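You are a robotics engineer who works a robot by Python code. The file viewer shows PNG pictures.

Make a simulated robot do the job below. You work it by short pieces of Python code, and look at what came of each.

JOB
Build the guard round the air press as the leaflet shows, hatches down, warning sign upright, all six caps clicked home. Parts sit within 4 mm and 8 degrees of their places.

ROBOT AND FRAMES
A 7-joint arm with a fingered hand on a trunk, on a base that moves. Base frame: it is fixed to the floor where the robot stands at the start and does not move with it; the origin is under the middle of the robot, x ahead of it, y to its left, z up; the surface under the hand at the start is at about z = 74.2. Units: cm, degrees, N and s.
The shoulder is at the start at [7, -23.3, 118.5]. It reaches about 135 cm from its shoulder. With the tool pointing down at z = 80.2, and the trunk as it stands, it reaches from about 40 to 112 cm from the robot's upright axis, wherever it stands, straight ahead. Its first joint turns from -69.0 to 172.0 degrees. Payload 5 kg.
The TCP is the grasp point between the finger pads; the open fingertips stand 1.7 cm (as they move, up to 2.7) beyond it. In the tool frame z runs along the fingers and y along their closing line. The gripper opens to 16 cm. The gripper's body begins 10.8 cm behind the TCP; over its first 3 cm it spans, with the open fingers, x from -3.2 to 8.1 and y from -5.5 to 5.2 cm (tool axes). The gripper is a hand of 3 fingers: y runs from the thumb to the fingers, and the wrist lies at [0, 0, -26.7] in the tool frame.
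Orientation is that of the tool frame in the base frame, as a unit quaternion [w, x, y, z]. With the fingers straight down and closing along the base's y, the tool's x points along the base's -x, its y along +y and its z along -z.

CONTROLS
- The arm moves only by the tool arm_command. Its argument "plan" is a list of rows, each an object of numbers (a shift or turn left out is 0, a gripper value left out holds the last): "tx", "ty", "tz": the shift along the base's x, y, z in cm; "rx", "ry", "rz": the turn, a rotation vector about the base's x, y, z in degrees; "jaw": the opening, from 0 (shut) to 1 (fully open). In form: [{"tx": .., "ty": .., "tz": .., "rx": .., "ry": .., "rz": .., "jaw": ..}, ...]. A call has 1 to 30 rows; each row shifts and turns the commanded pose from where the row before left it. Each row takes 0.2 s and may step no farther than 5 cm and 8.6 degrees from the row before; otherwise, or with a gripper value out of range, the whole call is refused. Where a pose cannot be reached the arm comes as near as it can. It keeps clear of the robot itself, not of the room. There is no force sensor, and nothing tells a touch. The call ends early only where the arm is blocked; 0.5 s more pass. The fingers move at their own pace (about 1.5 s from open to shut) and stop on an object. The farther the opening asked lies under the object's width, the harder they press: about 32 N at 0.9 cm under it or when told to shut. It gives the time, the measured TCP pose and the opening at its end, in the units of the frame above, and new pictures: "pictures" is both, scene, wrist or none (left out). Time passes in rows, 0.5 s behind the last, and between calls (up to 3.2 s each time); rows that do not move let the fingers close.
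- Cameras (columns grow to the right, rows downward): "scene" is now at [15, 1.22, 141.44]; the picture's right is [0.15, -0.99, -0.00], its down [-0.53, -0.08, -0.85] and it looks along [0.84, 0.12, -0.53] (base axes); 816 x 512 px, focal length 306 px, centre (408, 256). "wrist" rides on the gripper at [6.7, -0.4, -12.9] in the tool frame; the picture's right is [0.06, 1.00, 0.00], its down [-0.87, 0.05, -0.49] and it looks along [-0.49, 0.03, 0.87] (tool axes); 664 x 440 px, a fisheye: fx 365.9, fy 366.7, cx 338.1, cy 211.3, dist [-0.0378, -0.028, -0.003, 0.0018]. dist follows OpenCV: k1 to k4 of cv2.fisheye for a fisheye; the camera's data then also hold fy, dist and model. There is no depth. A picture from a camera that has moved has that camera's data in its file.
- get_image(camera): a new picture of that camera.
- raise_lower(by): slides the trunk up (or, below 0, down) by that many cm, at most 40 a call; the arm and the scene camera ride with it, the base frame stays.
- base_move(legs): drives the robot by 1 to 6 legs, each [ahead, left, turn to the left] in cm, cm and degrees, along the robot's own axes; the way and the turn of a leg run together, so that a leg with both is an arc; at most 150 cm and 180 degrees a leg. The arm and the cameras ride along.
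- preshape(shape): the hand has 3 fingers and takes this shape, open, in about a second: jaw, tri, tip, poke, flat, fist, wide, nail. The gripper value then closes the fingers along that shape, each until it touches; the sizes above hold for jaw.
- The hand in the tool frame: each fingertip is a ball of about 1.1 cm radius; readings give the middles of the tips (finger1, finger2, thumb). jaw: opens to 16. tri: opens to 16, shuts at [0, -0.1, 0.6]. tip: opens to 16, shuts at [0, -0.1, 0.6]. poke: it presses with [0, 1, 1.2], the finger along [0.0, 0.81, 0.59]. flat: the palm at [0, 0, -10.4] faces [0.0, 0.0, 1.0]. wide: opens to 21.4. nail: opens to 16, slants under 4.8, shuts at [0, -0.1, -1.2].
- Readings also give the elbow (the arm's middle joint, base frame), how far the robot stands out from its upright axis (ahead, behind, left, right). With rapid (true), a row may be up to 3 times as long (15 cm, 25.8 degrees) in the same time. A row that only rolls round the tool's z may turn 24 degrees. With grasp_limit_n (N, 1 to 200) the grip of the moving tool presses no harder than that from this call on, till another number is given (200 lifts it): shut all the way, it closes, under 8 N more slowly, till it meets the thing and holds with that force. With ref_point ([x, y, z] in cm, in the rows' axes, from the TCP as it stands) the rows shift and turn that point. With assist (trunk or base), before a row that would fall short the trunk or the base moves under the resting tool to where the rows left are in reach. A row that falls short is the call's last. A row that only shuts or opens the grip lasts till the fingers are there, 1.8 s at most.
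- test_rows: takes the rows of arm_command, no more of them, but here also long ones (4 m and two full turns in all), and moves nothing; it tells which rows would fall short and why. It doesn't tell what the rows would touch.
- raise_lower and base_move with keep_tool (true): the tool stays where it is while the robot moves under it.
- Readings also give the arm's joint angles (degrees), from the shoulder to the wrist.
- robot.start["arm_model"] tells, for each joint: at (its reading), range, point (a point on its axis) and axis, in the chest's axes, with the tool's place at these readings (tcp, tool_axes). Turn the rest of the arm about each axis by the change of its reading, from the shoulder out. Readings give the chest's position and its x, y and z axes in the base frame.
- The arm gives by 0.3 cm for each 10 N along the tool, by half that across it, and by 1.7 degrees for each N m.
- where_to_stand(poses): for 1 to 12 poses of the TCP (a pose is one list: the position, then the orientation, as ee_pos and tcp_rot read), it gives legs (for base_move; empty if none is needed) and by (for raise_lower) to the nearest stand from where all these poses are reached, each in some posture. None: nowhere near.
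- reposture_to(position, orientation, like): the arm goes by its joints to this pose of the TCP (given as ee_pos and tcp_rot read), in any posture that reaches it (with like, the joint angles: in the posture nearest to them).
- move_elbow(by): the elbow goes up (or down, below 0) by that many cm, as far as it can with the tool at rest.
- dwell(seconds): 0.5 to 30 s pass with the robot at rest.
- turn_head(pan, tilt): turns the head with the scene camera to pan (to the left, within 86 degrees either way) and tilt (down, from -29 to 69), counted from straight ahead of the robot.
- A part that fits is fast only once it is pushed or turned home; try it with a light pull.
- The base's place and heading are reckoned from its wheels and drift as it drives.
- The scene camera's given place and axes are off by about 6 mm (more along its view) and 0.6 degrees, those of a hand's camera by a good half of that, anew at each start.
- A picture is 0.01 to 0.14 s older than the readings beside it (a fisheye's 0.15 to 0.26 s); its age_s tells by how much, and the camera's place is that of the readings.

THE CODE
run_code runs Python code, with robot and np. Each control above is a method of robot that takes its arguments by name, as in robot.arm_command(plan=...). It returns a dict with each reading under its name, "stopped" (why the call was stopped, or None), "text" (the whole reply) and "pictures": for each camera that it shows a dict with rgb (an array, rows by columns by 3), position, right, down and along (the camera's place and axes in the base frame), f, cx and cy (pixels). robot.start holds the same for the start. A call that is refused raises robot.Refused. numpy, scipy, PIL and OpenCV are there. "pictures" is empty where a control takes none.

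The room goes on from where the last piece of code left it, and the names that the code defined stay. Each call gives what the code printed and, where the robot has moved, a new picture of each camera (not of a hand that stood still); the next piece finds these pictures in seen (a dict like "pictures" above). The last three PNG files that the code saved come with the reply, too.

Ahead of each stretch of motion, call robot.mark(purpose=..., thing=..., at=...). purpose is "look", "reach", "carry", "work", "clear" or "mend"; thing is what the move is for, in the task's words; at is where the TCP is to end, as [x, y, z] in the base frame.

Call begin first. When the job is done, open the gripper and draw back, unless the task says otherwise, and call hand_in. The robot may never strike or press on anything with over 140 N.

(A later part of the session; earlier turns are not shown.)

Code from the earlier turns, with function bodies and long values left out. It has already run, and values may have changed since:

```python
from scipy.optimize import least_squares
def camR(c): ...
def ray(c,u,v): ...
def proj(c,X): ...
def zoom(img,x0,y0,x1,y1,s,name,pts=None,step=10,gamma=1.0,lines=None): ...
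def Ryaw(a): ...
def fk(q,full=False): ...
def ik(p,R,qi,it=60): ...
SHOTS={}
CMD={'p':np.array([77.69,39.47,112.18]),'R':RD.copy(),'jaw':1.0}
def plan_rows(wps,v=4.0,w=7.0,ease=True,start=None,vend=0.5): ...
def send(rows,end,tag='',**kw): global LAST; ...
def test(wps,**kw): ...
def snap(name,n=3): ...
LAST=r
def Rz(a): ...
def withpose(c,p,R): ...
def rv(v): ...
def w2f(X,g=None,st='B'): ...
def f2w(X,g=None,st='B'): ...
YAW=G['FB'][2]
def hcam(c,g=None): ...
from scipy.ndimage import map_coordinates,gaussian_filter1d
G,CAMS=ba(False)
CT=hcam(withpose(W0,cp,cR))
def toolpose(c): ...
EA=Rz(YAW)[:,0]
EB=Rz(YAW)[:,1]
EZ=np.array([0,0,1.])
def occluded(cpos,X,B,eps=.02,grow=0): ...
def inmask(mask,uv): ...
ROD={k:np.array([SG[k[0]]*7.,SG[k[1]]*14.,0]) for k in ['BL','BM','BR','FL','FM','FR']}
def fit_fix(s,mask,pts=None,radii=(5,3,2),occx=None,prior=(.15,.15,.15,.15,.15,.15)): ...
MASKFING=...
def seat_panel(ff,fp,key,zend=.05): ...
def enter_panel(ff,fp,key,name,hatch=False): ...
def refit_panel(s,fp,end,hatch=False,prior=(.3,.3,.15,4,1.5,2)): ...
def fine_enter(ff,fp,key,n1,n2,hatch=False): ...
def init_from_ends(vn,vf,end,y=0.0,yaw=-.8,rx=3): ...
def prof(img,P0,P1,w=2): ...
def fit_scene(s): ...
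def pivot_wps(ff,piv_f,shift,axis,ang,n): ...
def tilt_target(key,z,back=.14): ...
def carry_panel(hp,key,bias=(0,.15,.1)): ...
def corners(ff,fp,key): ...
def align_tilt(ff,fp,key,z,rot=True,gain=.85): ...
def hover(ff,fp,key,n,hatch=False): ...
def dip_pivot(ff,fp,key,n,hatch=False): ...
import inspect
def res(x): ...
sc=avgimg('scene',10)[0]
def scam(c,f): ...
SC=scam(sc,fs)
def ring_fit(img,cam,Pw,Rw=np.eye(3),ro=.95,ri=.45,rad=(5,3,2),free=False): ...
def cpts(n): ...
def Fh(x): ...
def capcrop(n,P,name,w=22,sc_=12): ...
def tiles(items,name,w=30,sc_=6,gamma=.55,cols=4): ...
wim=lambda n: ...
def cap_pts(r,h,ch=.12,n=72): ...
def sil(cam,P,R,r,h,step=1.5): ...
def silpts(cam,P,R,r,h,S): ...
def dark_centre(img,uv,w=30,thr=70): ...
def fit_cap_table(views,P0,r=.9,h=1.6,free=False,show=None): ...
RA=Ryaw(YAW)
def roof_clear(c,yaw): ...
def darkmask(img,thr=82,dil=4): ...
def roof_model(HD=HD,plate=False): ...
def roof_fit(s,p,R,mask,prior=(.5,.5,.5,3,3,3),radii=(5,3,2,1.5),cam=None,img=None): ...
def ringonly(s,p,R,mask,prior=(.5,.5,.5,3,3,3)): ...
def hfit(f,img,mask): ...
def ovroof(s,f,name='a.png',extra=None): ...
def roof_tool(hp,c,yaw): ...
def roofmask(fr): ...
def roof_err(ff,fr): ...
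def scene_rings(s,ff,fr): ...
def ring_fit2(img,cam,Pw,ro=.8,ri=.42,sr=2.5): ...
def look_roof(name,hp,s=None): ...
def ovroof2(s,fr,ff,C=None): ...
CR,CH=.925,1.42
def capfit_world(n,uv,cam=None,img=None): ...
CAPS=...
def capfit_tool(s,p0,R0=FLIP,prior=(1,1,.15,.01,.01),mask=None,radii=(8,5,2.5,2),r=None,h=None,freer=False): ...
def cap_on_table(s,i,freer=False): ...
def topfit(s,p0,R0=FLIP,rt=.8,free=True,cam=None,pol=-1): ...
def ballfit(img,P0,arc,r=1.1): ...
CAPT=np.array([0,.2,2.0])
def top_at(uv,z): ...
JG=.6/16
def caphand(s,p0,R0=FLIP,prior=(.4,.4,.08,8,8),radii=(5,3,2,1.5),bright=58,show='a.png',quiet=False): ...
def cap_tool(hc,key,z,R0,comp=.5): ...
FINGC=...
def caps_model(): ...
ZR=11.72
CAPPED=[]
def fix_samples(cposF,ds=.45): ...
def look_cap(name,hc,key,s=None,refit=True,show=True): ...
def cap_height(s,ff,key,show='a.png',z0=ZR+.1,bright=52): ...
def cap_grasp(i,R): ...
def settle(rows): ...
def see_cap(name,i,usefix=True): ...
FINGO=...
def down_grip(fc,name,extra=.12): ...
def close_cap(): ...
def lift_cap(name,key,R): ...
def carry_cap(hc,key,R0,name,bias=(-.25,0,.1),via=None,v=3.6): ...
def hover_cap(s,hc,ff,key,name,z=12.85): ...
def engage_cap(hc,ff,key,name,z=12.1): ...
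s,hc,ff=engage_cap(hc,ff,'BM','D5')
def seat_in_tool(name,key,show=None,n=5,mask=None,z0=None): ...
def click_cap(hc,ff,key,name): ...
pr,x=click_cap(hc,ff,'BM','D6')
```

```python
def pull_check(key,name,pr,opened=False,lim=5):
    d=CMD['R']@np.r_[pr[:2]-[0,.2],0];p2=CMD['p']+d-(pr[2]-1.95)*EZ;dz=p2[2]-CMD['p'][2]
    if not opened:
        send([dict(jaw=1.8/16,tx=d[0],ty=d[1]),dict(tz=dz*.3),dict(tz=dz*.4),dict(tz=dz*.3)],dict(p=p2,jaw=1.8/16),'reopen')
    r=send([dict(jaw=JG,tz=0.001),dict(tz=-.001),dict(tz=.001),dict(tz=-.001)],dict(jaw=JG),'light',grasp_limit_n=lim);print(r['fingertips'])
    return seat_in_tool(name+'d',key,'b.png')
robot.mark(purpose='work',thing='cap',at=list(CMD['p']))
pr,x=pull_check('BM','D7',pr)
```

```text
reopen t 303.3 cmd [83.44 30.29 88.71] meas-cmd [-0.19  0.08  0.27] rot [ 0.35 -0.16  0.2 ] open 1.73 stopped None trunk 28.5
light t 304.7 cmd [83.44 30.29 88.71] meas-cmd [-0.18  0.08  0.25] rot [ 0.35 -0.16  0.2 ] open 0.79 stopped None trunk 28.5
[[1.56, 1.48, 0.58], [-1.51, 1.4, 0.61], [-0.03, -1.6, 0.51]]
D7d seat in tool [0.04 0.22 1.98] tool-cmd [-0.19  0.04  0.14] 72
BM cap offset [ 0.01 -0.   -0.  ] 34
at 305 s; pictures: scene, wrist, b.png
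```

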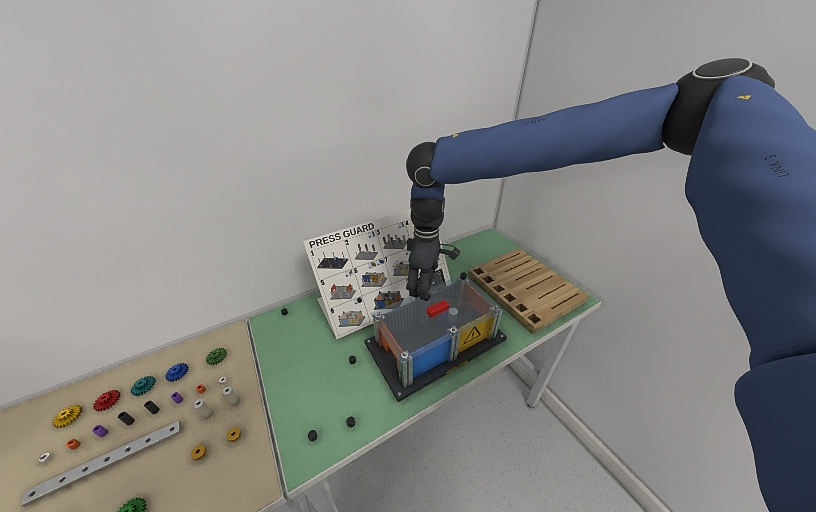

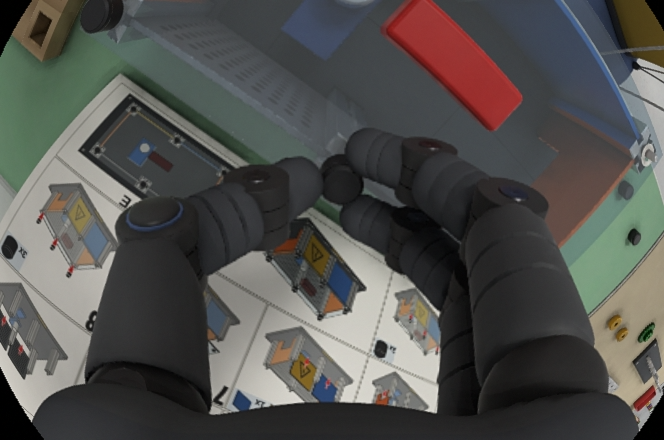

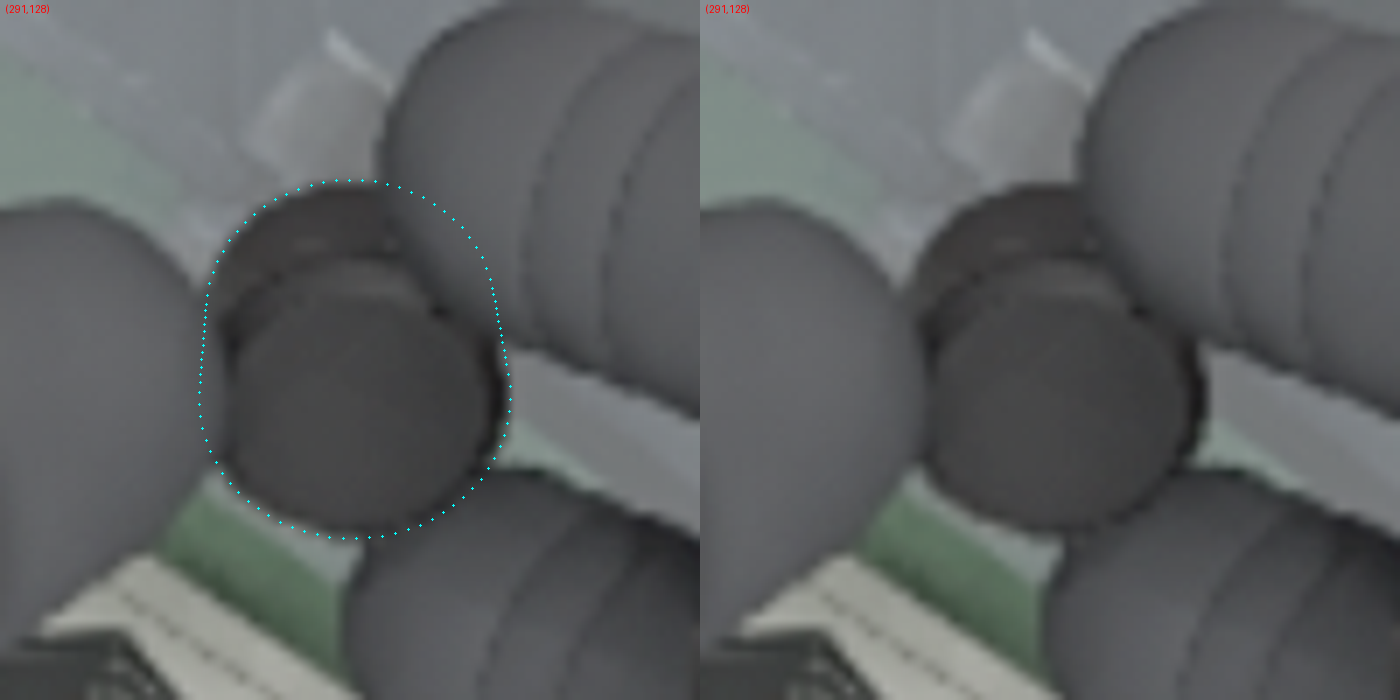

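```python
def pull(key,name):
    r=send([dict(tz=.2),dict(tz=.2),dict(tz=.2),dict(tz=.3)],dict(p=CMD['p']+.9*EZ),'pull');print(r['fingertips'])
    return seat_in_tool(name+'e',key,'a.png',z0=ZR+.3)
pr,x=pull('BM','D7')
for yaw in (0,-15,15):
    R=Ryaw(YAW+yaw);pg=cap_grasp(3,R);p0=CMD['p']
    test([(p0+2*EZ,None,None),(f2w([14,32,16]),R,None),(pg+6*EZ,R,None),(pg,R,None)])
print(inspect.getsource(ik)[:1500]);print(LAST['text'])
```

```text
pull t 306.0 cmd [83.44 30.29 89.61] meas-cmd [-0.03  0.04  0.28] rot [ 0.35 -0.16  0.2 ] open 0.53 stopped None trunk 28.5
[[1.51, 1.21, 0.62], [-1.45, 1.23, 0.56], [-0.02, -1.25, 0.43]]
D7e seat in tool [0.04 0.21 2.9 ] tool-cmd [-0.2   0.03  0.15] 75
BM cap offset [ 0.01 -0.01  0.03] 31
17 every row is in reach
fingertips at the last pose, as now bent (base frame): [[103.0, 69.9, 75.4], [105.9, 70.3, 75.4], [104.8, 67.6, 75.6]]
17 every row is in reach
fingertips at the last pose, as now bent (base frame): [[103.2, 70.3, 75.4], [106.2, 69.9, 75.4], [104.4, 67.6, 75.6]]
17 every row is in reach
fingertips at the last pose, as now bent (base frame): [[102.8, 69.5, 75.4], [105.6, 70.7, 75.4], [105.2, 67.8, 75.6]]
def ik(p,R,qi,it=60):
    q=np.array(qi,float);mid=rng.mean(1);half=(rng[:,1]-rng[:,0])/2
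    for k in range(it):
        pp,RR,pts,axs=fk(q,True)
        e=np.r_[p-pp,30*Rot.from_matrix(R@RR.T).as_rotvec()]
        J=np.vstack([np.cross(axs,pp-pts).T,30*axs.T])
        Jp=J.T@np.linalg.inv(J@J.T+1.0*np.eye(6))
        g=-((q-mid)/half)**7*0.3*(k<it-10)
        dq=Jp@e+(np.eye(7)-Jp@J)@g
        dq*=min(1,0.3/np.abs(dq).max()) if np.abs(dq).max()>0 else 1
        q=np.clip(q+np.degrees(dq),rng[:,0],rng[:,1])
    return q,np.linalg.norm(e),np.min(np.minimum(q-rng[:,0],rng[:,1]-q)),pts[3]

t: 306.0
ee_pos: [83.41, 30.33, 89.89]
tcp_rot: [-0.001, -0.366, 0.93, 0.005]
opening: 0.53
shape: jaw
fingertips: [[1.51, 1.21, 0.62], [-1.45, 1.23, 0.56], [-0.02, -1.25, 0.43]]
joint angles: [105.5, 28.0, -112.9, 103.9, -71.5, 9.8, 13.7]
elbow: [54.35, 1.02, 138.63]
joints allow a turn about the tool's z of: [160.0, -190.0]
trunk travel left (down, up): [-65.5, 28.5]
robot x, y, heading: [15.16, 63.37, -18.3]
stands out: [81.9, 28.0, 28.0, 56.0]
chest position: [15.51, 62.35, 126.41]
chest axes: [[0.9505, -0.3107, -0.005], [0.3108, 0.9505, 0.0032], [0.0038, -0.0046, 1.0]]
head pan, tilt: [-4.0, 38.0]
at 306 s; pictures: scene, wrist, a.png
```

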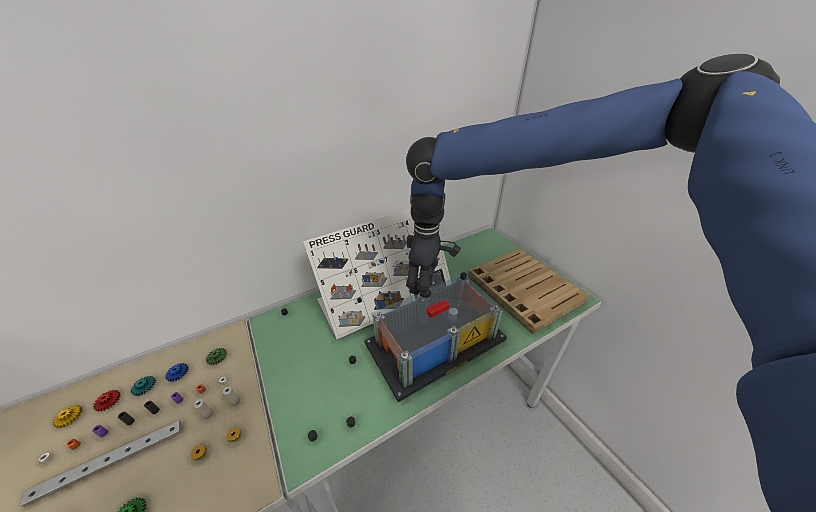

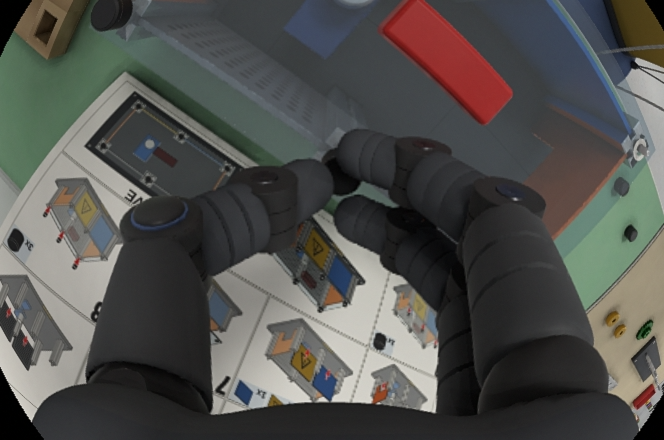

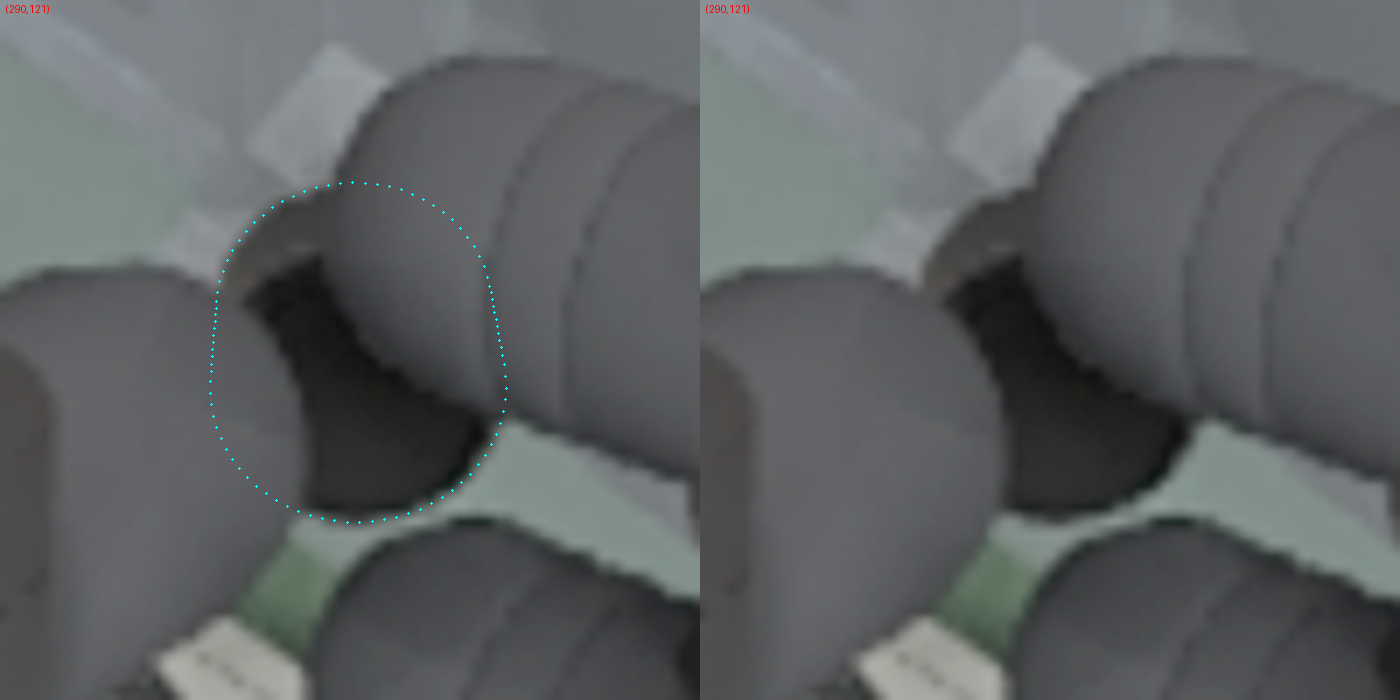

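```python
CAPPED.append('BM')
def armview(n,name):
    sh=SHOTS[n];f=fit_scene(sh);C=scam(sh['scene'],f);r=sh['read'];R=sh['cmd'][1];p=np.array(r['ee_pos'])
    pts=[];th=np.linspace(0,2*np.pi,40);U=np.c_[np.cos(th),np.sin(th),0*th]
    for z in (0,-10,-15,-20,-26.7,-32,-38): pts.append(proj(C,p+(4*U+[0,0,z])@R.T));pts.append(proj(C,p+R[:,2]*z))
    u,v=proj(C,p-R[:,2]*22)[0];return (sh['scene']['rgb'],u,v,n,np.vstack(pts)),C
a1,C1_=armview('R0','');a2,C2_=armview('D7e','');a3,_=armview('C0','')
tiles([a1,a2,a3],'a.png',w=85,sc_=3,cols=3,gamma=.7)
zoom(sc['rgb'],470,0,570,260,4,'b.png')
```

```text
at 306 s; pictures: a.png, b.png
```

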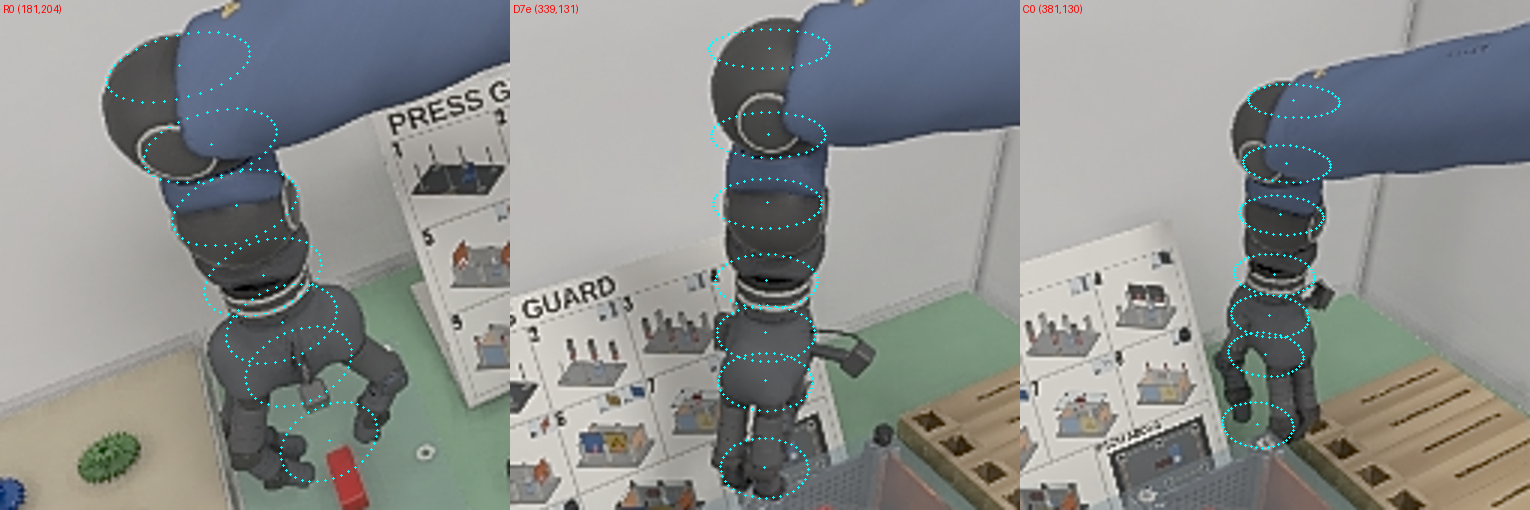

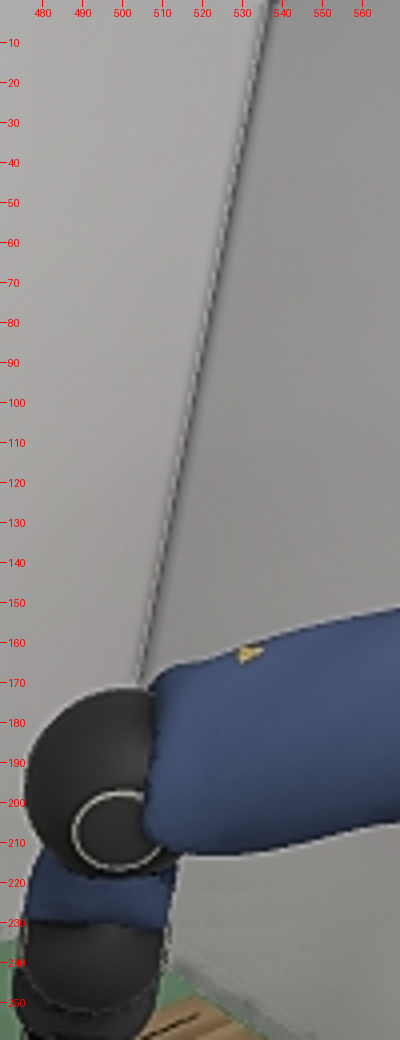

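```python
o=w2f(SC['position']);print('cam',o)
for uv in [(536.5,5),(521,80),(506,160)]:
    d=ray(SC,*uv)@Rz(G['FB'][2]);print([np.round(o+d*(a-o[0])/d[0],1) for a in (38,40,42)])
print('right wall',w2f(np.array([60,-35,75.])),w2f(np.array([60+50*np.cos(np.radians(8.3)),-35+50*np.sin(np.radians(8.3)),75])))
Pc=f2w([39,-61,3]);it=[]
for n,sh in SHOTS.items():
    if 'wrist' not in sh or n[0] in 'AW': continue
    c=hcam(sh['wrist']);uv=proj(c,Pc)
    if 15<uv[0,0]<650 and 5<uv[0,1]<390 and not inmask(MASKFING,uv)[0]: it.append((wim(n),*uv[0],n,proj(c,np.array([f2w([39,-61,z]) for z in np.arange(-1.4,20,2)]))));print(n,uv,np.round(w2f(c['position'])))
if it: tiles(it[:8],'a.png',w=50,sc_=4,gamma=.8)
print([ (n,np.round(SHOTS[n]['scene']['position'],1)) for n in ('A0','A1','A2','A2b','B0','W0') if 'scene' in SHOTS[n]], G['FA'],G['F0'],G['FB'])
```

```text
cam [-43.92  33.55  73.42]
[array([ 38. , -58.1,  75.8]), array([ 40. , -60.4,  75.9]), array([ 42. , -62.6,  75.9])]
[array([ 38. , -57.5,  56.5]), array([ 40. , -59.7,  56. ]), array([ 42. , -62. ,  55.6])]
[array([ 38. , -57.5,  29.2]), array([ 40. , -59.7,  28.2]), array([ 42. , -61.9,  27.1])]
right wall [-24.67 -61.78  -0.15] [ 25.33 -61.29  -0.15]
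B0 [[ 97.8  350.51]] [-10.  13.  48.]
B5 [[ 58.85 389.2 ]] [ 3. 15. 38.]
B15 [[ 92.12 375.17]] [ 2.  1. 37.]
B64 [[ 72.19 313.95]] [-10. -15.  37.]
B65 [[ 68.82 321.47]] [-10. -15.  35.]
B65f0 [[ 68.78 322.64]] [-10. -15.  35.]
B66 [[ 61.41 344.71]] [ -8. -15.  33.]
B67 [[ 45.41 382.87]] [ -8. -15.  23.]
[('A0', array([ 26. ,  21.4, 141.4])), ('A1', array([ 25.8,  21.2, 141.4])), ('A2', array([ 25.8,  21.3, 141.4])), ('A2b', array([ 18.2,  26.4, 137.1])), ('B0', array([ 28.8,  57.4, 148.5])), ('W0', array([ 15. ,   1.2, 141.4]))] [75.96 29.4   7.9 ] [75.82 29.42  7.93] [76.13 29.54  7.74]
at 306 s; pictures: a.png
```

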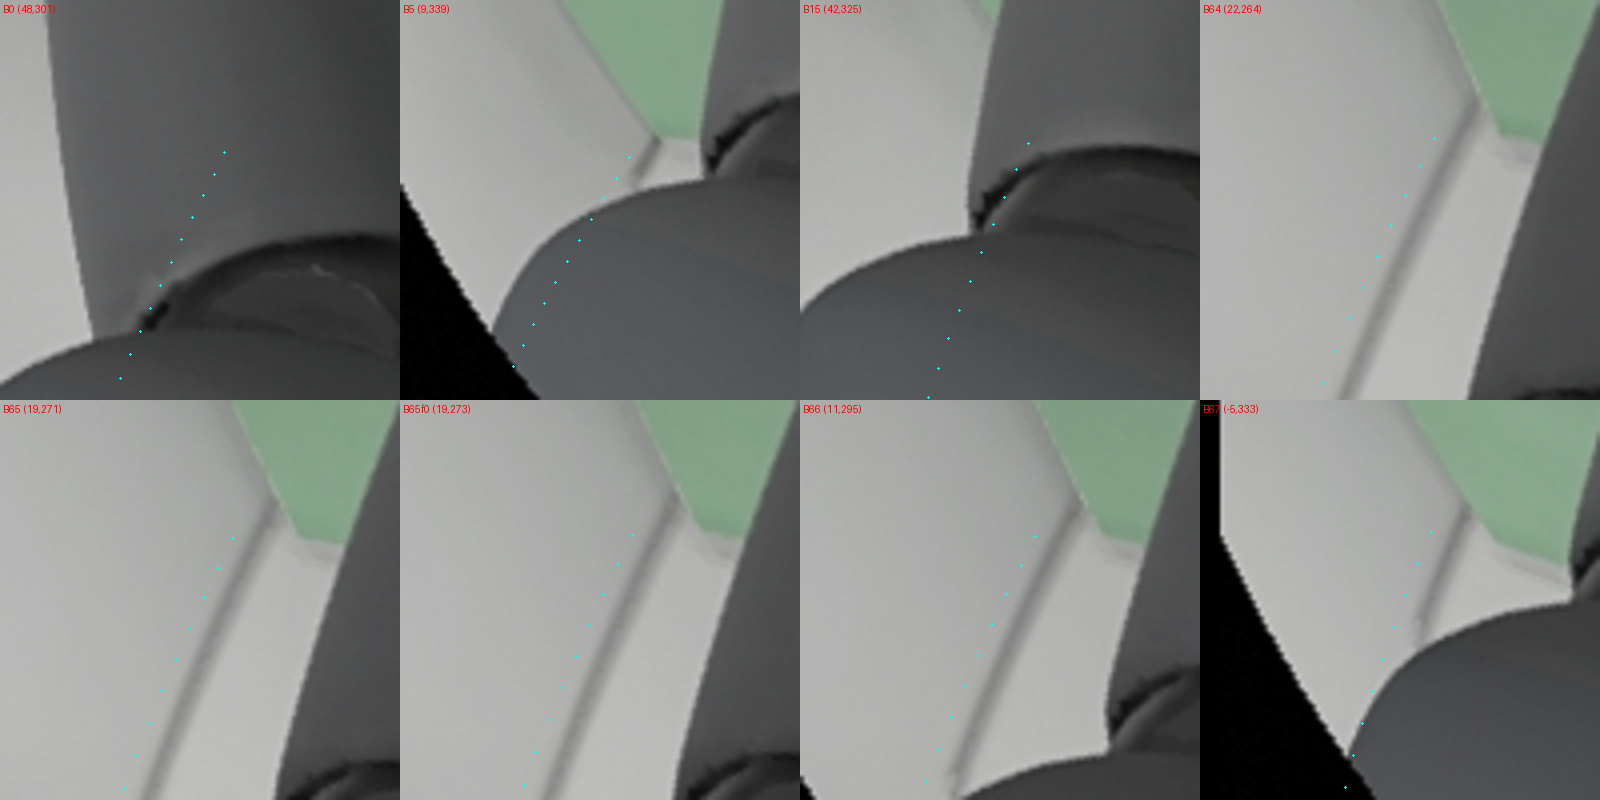

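```python
def line2d(cam,uvs,w2f_,Rf):
    o=w2f_(cam['position']);out=[]
    for uv in uvs:
        d=ray(cam,*uv)@Rf;d=d[:2]/np.linalg.norm(d[:2]);out.append((o[:2],d))
    return out
L=line2d(SC,[(521,80),(506,160)],w2f,Rz(G['FB'][2]))+line2d(cpts('B64'),[(89,291),(57.8,361)],w2f,Rz(G['FB'][2]))
for n,key in (('W0','F0'),('A0','FA')):
    c=SHOTS[n]['scene'];F=G[key];wf=lambda p,F=F:(p-np.array([F[0],F[1],75.15]))@Rz(F[2]);fw=lambda p,F=F:Rz(F[2])@p+np.array([F[0],F[1],75.15])
    g=c['rgb'].astype(float).mean(2);uvs=[]
    for z in (15,30,45,60):
        uv=proj(c,fw(np.array([41,-61,z])))[0]
        if 20<uv[0]<795 and 3<uv[1]<508:
            v=int(round(uv[1]));u0=int(round(uv[0]));row=g[v-1:v+2,u0-18:u0+19].mean(0);k=np.argmin(row-gaussian_filter1d(row,4));uvs.append((u0-18+k,v));print(n,z,uv,uvs[-1],round((row-gaussian_filter1d(row,4))[k],1))
    L+=line2d(c,uvs,wf,Rz(F[2]))
def F(x): return [ (x-o)[0]*d[1]-(x-o)[1]*d[0] for o,d in L]
s_=least_squares(F,[41,-61],loss='soft_l1',f_scale=.3);print(s_.x,np.round(s_.fun,1))
```

```text
W0 15 [519.67 223.29] (np.int64(516), 223) -28.7
W0 30 [527.85 184.95] (np.int64(523), 185) -35.8
W0 45 [537.33 140.48] (np.int64(532), 140) -37.5
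W0 60 [548.46  88.31] (np.int64(542), 88) -36.1
A0 15 [585.06 240.6 ] (np.int64(581), 241) -23.5
A0 30 [599.65 199.14] (np.int64(595), 199) -26.7
A0 45 [616.87 150.2 ] (np.int64(612), 150) -33.6
A0 60 [637.52  91.54] (np.int64(631), 92) -39.4
[ 38.6  -58.26] [ 0.1  0.1 -0.8 -0.7 -0.4 -0.1 -0.1  0.1  0.1  0.2  0.2  0.4]
at 306 s; pictures: none, as the robot has not moved
```

```python
R3=rv(-2.3*EB)@RA
print('tool up vector (a,b,z)',(-R3[:,2])@Rz(G['FB'][2]))
pg=cap_grasp(3,R3)-[-.1,.1,.3]
robot.mark(purpose='reach',thing='cap',at=list(pg))
p0=CMD['p'].copy()
W=[(p0+1.8*EZ,None,None),(f2w([8.5,17,16.8]),Ryaw(YAW+15),2.8/16),(f2w([14,32,15.5]),RA,None),(f2w([27,36.2,8.5]),R3,None),(pg+5*EZ-.8*EA,R3,None),(pg+4*EZ-.15*EA,R3,None)]
rows,end=plan_rows(W,v=4,w=8)
assert (-R3[:,2])@EA<0
print(robot.test_rows(plan=rows)['text'])
r=send(settle(rows),end,'precap',grasp_limit_n=10);print(r['fingertips'],r['joint angles'])
s,fc=see_cap('E0',3,usefix=False)
```

```text
tool up vector (a,b,z) [-0.04 -0.    1.  ]
every row is in reach
fingertips at the last pose, as now bent (base frame): [[102.8, 69.8, 79.0], [105.8, 70.2, 79.2], [104.7, 67.5, 79.3]]
precap t 310.3 cmd [104.61  68.77  79.47] meas-cmd [-0.21  0.09  0.21] rot [ 0.1  -0.45  0.16] open 2.74 stopped None trunk 28.5
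[[1.5, 2.36, 0.55], [-1.53, 2.41, 0.65], [0.08, -2.59, 0.5]] [94.4, -18.3, -117.7, 53.7, -66.2, 17.9, 49.6]
cap pred [-0.02  0.33  5.78] found [-0.03  0.23  5.78] 84 0.15 by size [-0.03  0.23  5.77] tool-cmd [-0.15 -0.03  0.07]
at 310 s; pictures: scene, wrist, a.png
```

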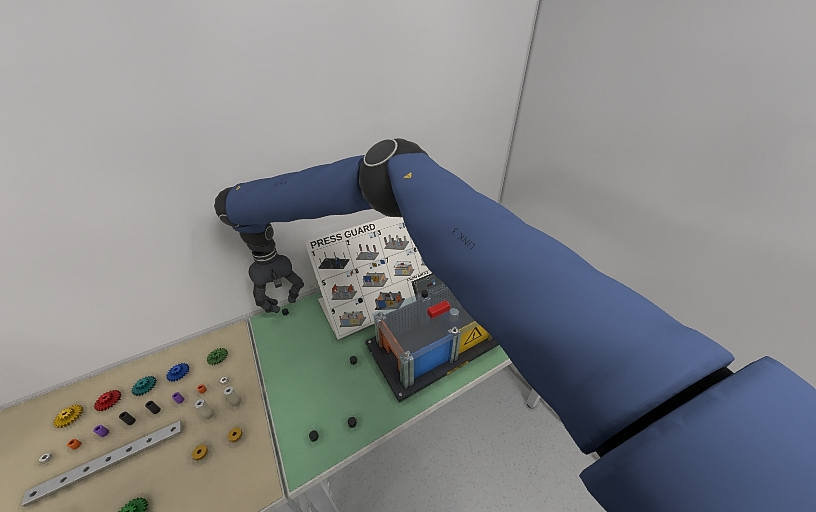

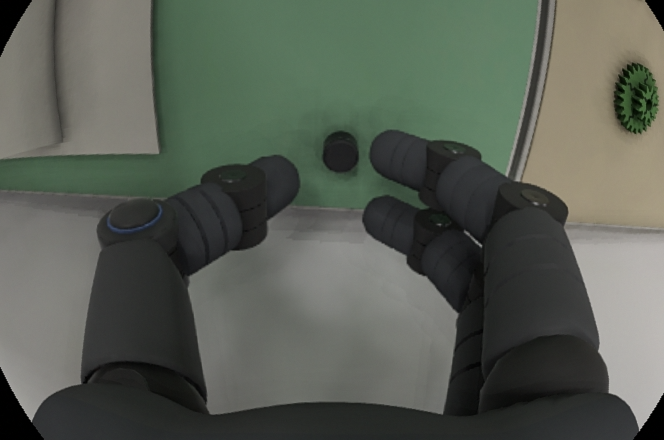

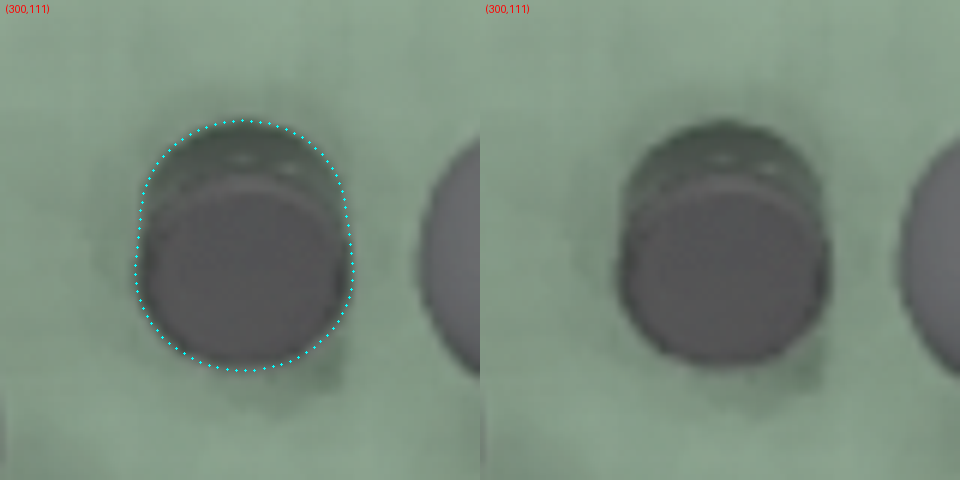

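```python
def arm_pts(r,q=None):
    Cx=np.array(r['chest axes']);c0=np.array(r['chest position'])
    pp,RR,pts,axs=fk(np.array(r['joint angles'] if q is None else q),True)
    return c0+pp@Cx,Cx.T@RR,c0+pts@Cx,axs@Cx
p,R,pts,axs=arm_pts(LAST);print(p,LAST['ee_pos']);print(np.round([w2f(x) for x in pts],1));print(axs@Rz(G['FB'][2]))
f=fit_scene(s);C=scam(s['scene'],f);tiles([(s['scene']['rgb'],255,230,'',proj(C,pts))],'a.png',w=70,sc_=6,cols=1,gamma=.8)
```

```text
[104.28  68.94  79.97] [104.4, 68.86, 79.68]
[[-55.7  25.3  51.6]
 [-59.5  17.4  51.6]
 [-42.9  15.2  52.8]
 [ -3.4  13.3  53.8]
 [ 29.1  37.2  40.3]
 [ 31.8  35.3  31.5]
 [ 32.1  35.3  26. ]]
[[-0.44 -0.9   0.  ]
 [ 0.07 -0.03 -1.  ]
 [ 0.99 -0.13  0.07]
 [ 0.    0.49  0.87]
 [ 0.71 -0.61  0.35]
 [ 0.65  0.76  0.03]
 [ 0.05 -0.   -1.  ]]
at 310 s; pictures: a.png
```

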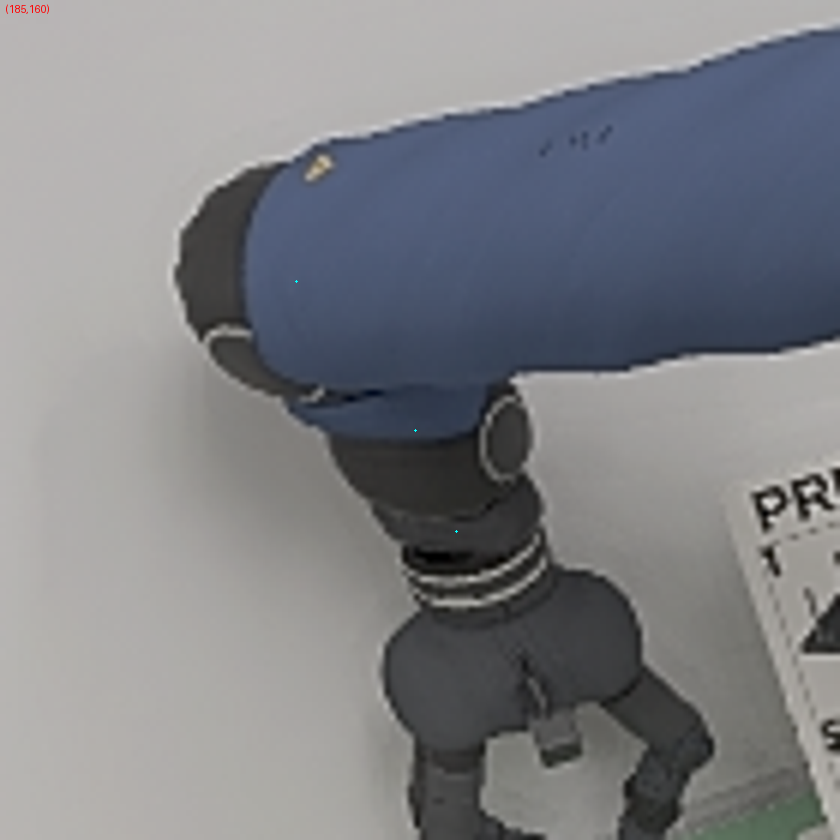

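```python
def down_grip(fc,name,extra=.12,R=None):
    e0=LAST['ee_pos'][2]-CMD['p'][2];R=CMD['R'] if R is None else R
    p=CMD['p'].copy();pe=p+CMD['R']@fc['p']-R@(CAPT-[0,0,extra]);d=pe-p
    rows,end=plan_rows([(p+[d[0],d[1],d[2]*.4],R,None),(pe,R,None)],v=1.5);r=send(rows,end,'down');print('extra z error',r['ee_pos'][2]-CMD['p'][2]-e0)
    s=snap(name,4);f=topfit(s,np.r_[CAPT[:2],2.02-CH],rt=.77);print('top',f['p'],round(f['rt'],3),f['n'])
    return s,f
s,f=down_grip(fc,'E1',.17,rv(1.5*EB)@CMD['R'])
u,v=f['c'];tiles([(s['wrist']['rgb'],u,v,'',f['uv']),(wim('D1'),u,v,'')],'a.png',w=70,sc_=5,cols=2)
tp,tR=toolpose(hcam(s['wrist']));print('table in tool z',((f2w(np.r_[CAPS[3],-1.38])-tp)@tR),LAST['fingertips'])
```

```text
down t 311.4 cmd [104.84  68.82  75.52] meas-cmd [-0.11  0.07  0.33] rot [ 0.2  -0.45  0.26] open 2.75 stopped None trunk 28.5
extra z error 0.11294887302922518
top [0.08 0.22 0.6 ] 0.758 36
table in tool z [0.06 0.21 2.07] [[1.5, 2.36, 0.55], [-1.53, 2.41, 0.65], [0.08, -2.59, 0.5]]
at 311 s; pictures: scene, wrist, a.png
```

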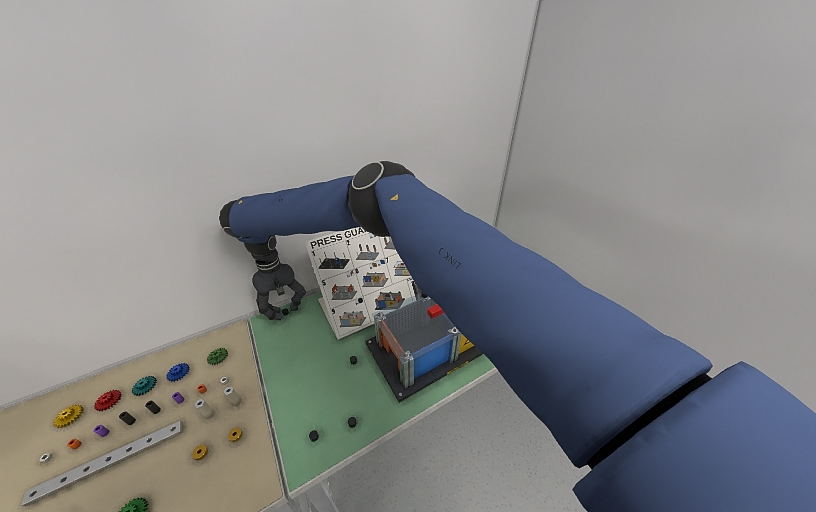

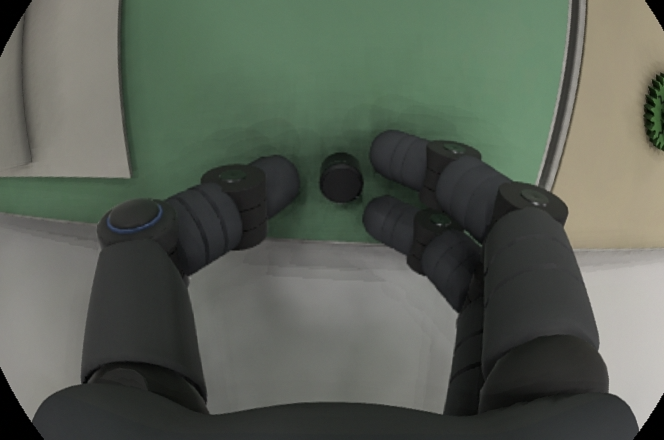

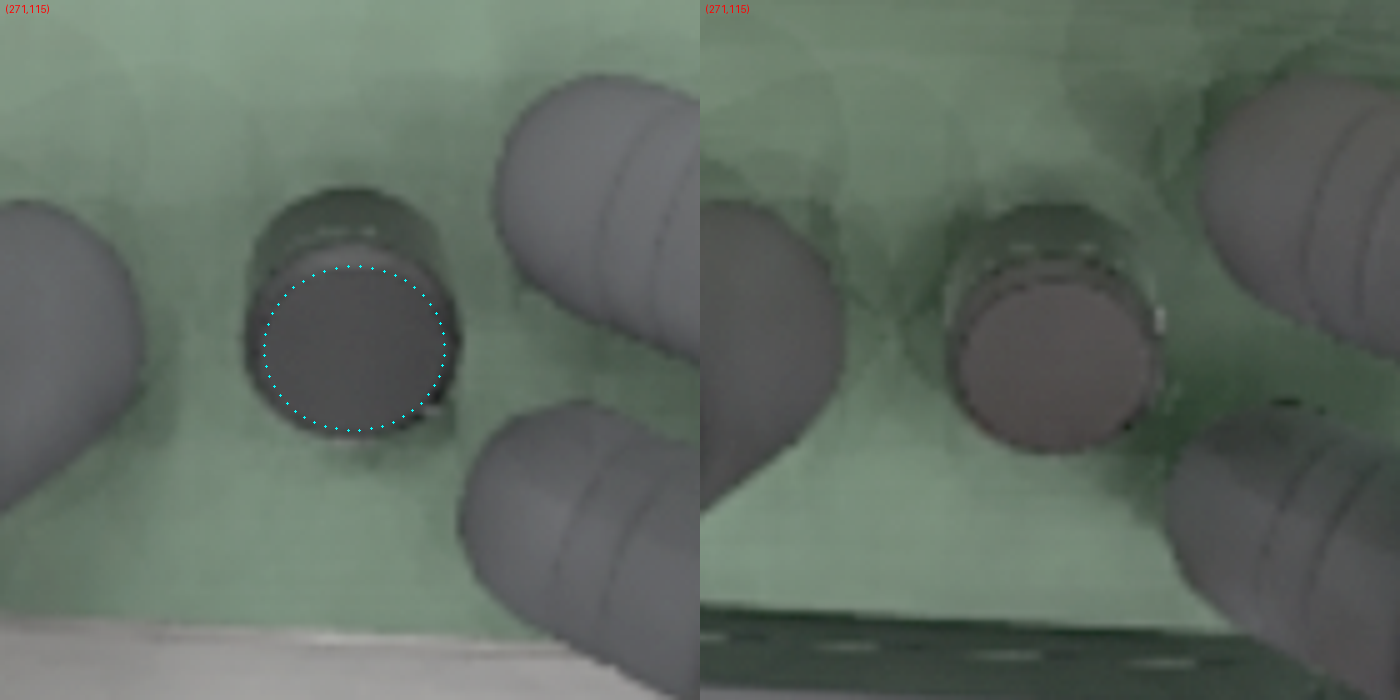

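```python
r=send([dict(jaw=JG,tz=-.1),dict(jaw=JG),dict(jaw=JG),dict(jaw=JG)],dict(p=CMD['p']-.1*EZ,jaw=JG),'grip',grasp_limit_n=9);print(r['fingertips'])
RBL=Ryaw(YAW-35)
robot.mark(purpose='carry',thing='cap',at=list(f2w(ROD['BL']+[0,0,ZR])-RBL@CAPT))
p0=CMD['p'].copy();rows,end=plan_rows([(p0+1.3*EZ,None,None),(p0+4*EZ-1.5*EA,None,None)],v=1.3)
r=send(rows,end,'lift');print(r['fingertips'])
s=snap('E2',6);hc=caphand(s,np.array([0,.25,2.0]))
```

```text
grip t 312.6 cmd [104.84  68.82  75.42] meas-cmd [-0.09  0.11  0.25] rot [ 0.32 -0.44  0.15] open 1.67 stopped None trunk 28.5
[[1.47, 1.56, 0.57], [-1.52, 1.59, 0.49], [-0.01, -1.51, 0.23]]
lift t 314.2 cmd [103.35  68.62  79.42] meas-cmd [0.14 0.03 0.14] rot [ 0.21 -0.56  0.15] open 1.67 stopped None trunk 28.5
[[1.47, 1.56, 0.57], [-1.52, 1.59, 0.49], [-0.01, -1.51, 0.23]]
cap foot [0.04 0.33 1.99] tilt [1.48 3.17] sd [0.06 0.02 0.08 1.75 4.24] 28 0.05
at 314 s; pictures: scene, wrist, a.png
```

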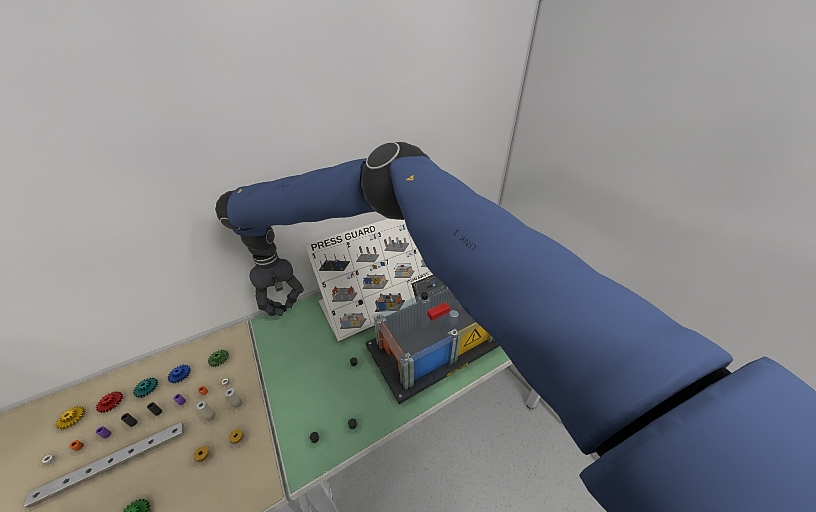

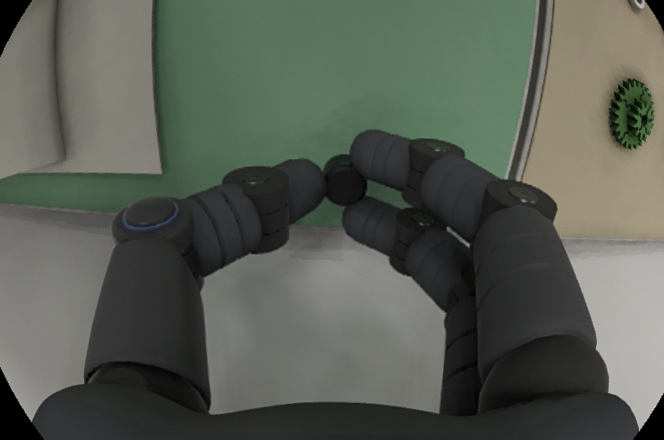

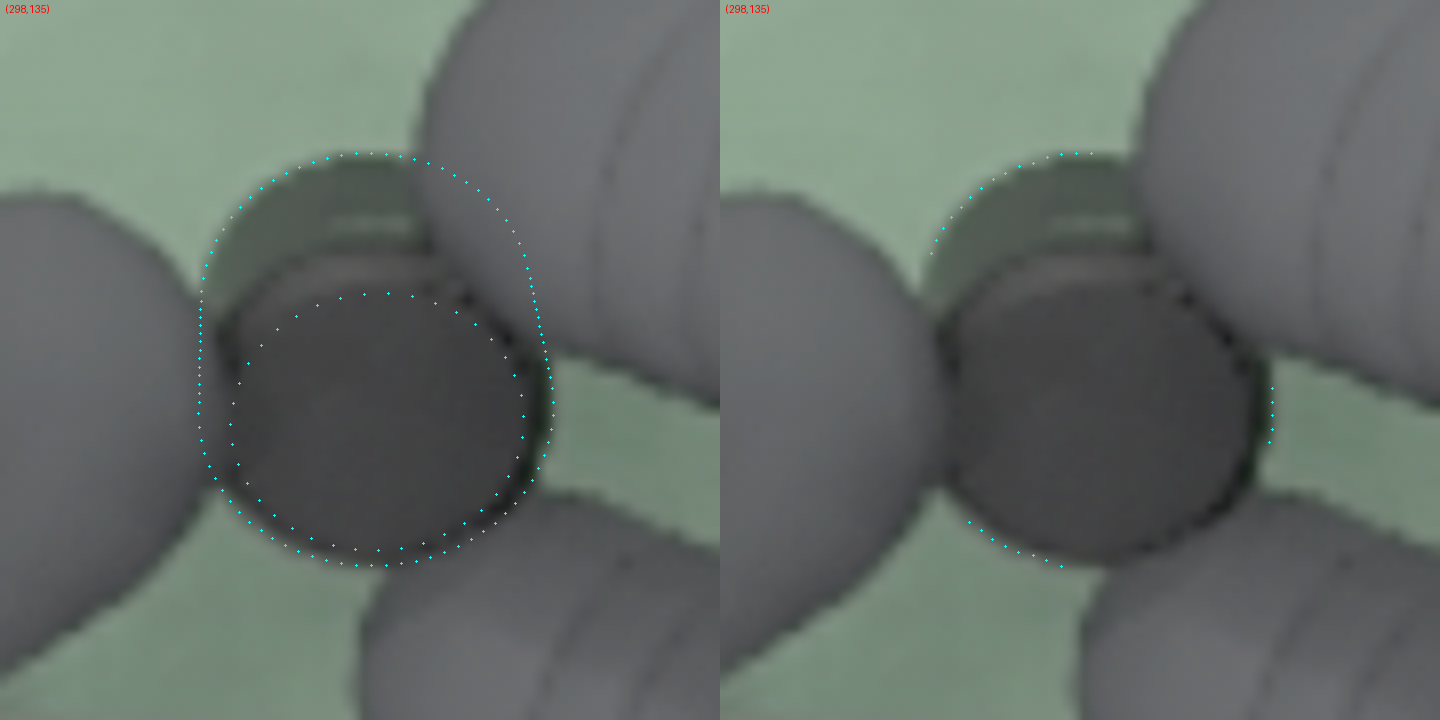

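```python
def viscount(key,yaw,z=12.85):
    R=Ryaw(YAW+yaw);tp=f2w(ROD[key]+[0,0,z])-R@CAPT
    cam=withpose(CT,tp+R@CT['position'],R@camR(CT));cp=w2f(cam['position'])
    X,T,B,occ,ch,wt=fix_samples(cp);uv=proj(cam,np.array([f2w(x) for x in X]))
    v=~occluded(cp,X,B)&~occluded(cp,X,occ,0)&(uv[:,0]>8)&(uv[:,0]<656)&(uv[:,1]>4)&(uv[:,1]<430)&(np.hypot(uv[:,0]-338,uv[:,1]-211)<360)
    v[v]&=~inmask(FINGC,uv[v]);return int(v.sum()),int((v&(X[:,2]>11)).sum())
for key in ('BM','BL','FL','FM','FR'):
    print(key,[(y,viscount(key,y)) for y in (-60,-45,-30,-15,0,15,35)])
```

```text
BM [(-60, (169, 98)), (-45, (122, 65)), (-30, (151, 86)), (-15, (157, 75)), (0, (133, 61)), (15, (135, 71)), (35, (101, 53))]
BL [(-60, (262, 141)), (-45, (197, 81)), (-30, (191, 66)), (-15, (190, 55)), (0, (131, 25)), (15, (103, 25)), (35, (67, 16))]
FL [(-60, (170, 64)), (-45, (130, 28)), (-30, (240, 94)), (-15, (273, 115)), (0, (268, 110)), (15, (257, 94)), (35, (185, 74))]
FM [(-60, (217, 104)), (-45, (195, 85)), (-30, (250, 116)), (-15, (228, 90)), (0, (236, 107)), (15, (213, 85)), (35, (179, 95))]
FR [(-60, (93, 25)), (-45, (147, 45)), (-30, (217, 76)), (-15, (263, 74)), (0, (274, 106)), (15, (236, 82)), (35, (112, 34))]
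at 314 s; pictures: none, as the robot has not moved
```

```python
RBL=Ryaw(YAW-60)
robot.mark(purpose='carry',thing='cap',at=list(f2w(ROD['BL']+[0,0,ZR])-RBL@CAPT))
via=lambda zt,Rf:[(f2w([23,35.3,10.5]),Rf(.1),None),(np.r_[f2w([13,28,0])[:2],zt],Rf(.55),None)]
s,hc,ff=carry_cap(hc,'BL',RBL,'E3',bias=(-.05,.1,.15),via=via,v=3.8)
h2=caphand(s,hc['p'],hc['R'],prior=(.15,.15,.05,3,3),radii=(3,2,1.5),bright=52,show='b.png')
```

```text
overBL t 318.2 cmd [80.94 44.05 90.48] meas-cmd [-0.23  0.01  0.45] rot [-0.57 -0.2   0.13] open 0.88 stopped None trunk 28.3
[[1.46, 1.56, 0.67], [-1.47, 1.27, 0.59], [-0.02, -1.44, 0.4]] [107.6, 17.0, -112.2, 109.8, -69.5, 7.9, 125.1] wall 44.10272089519957
fix [ 0.07  0.06 -0.1 ] sd [0.05 0.03 0.03] 240 0.28 tool-cmd [-0.06 -0.08  0.49] | foot [-0.04 -0.19 13.84] lean [ 1.33 -0.53]
cap foot [0.09 0.37 2.01] tilt [-0.11  2.16] sd [0.04 0.02 0.06 1.65 2.86] 26 0.12
at 318 s; pictures: scene, wrist, a.png, b.png
```

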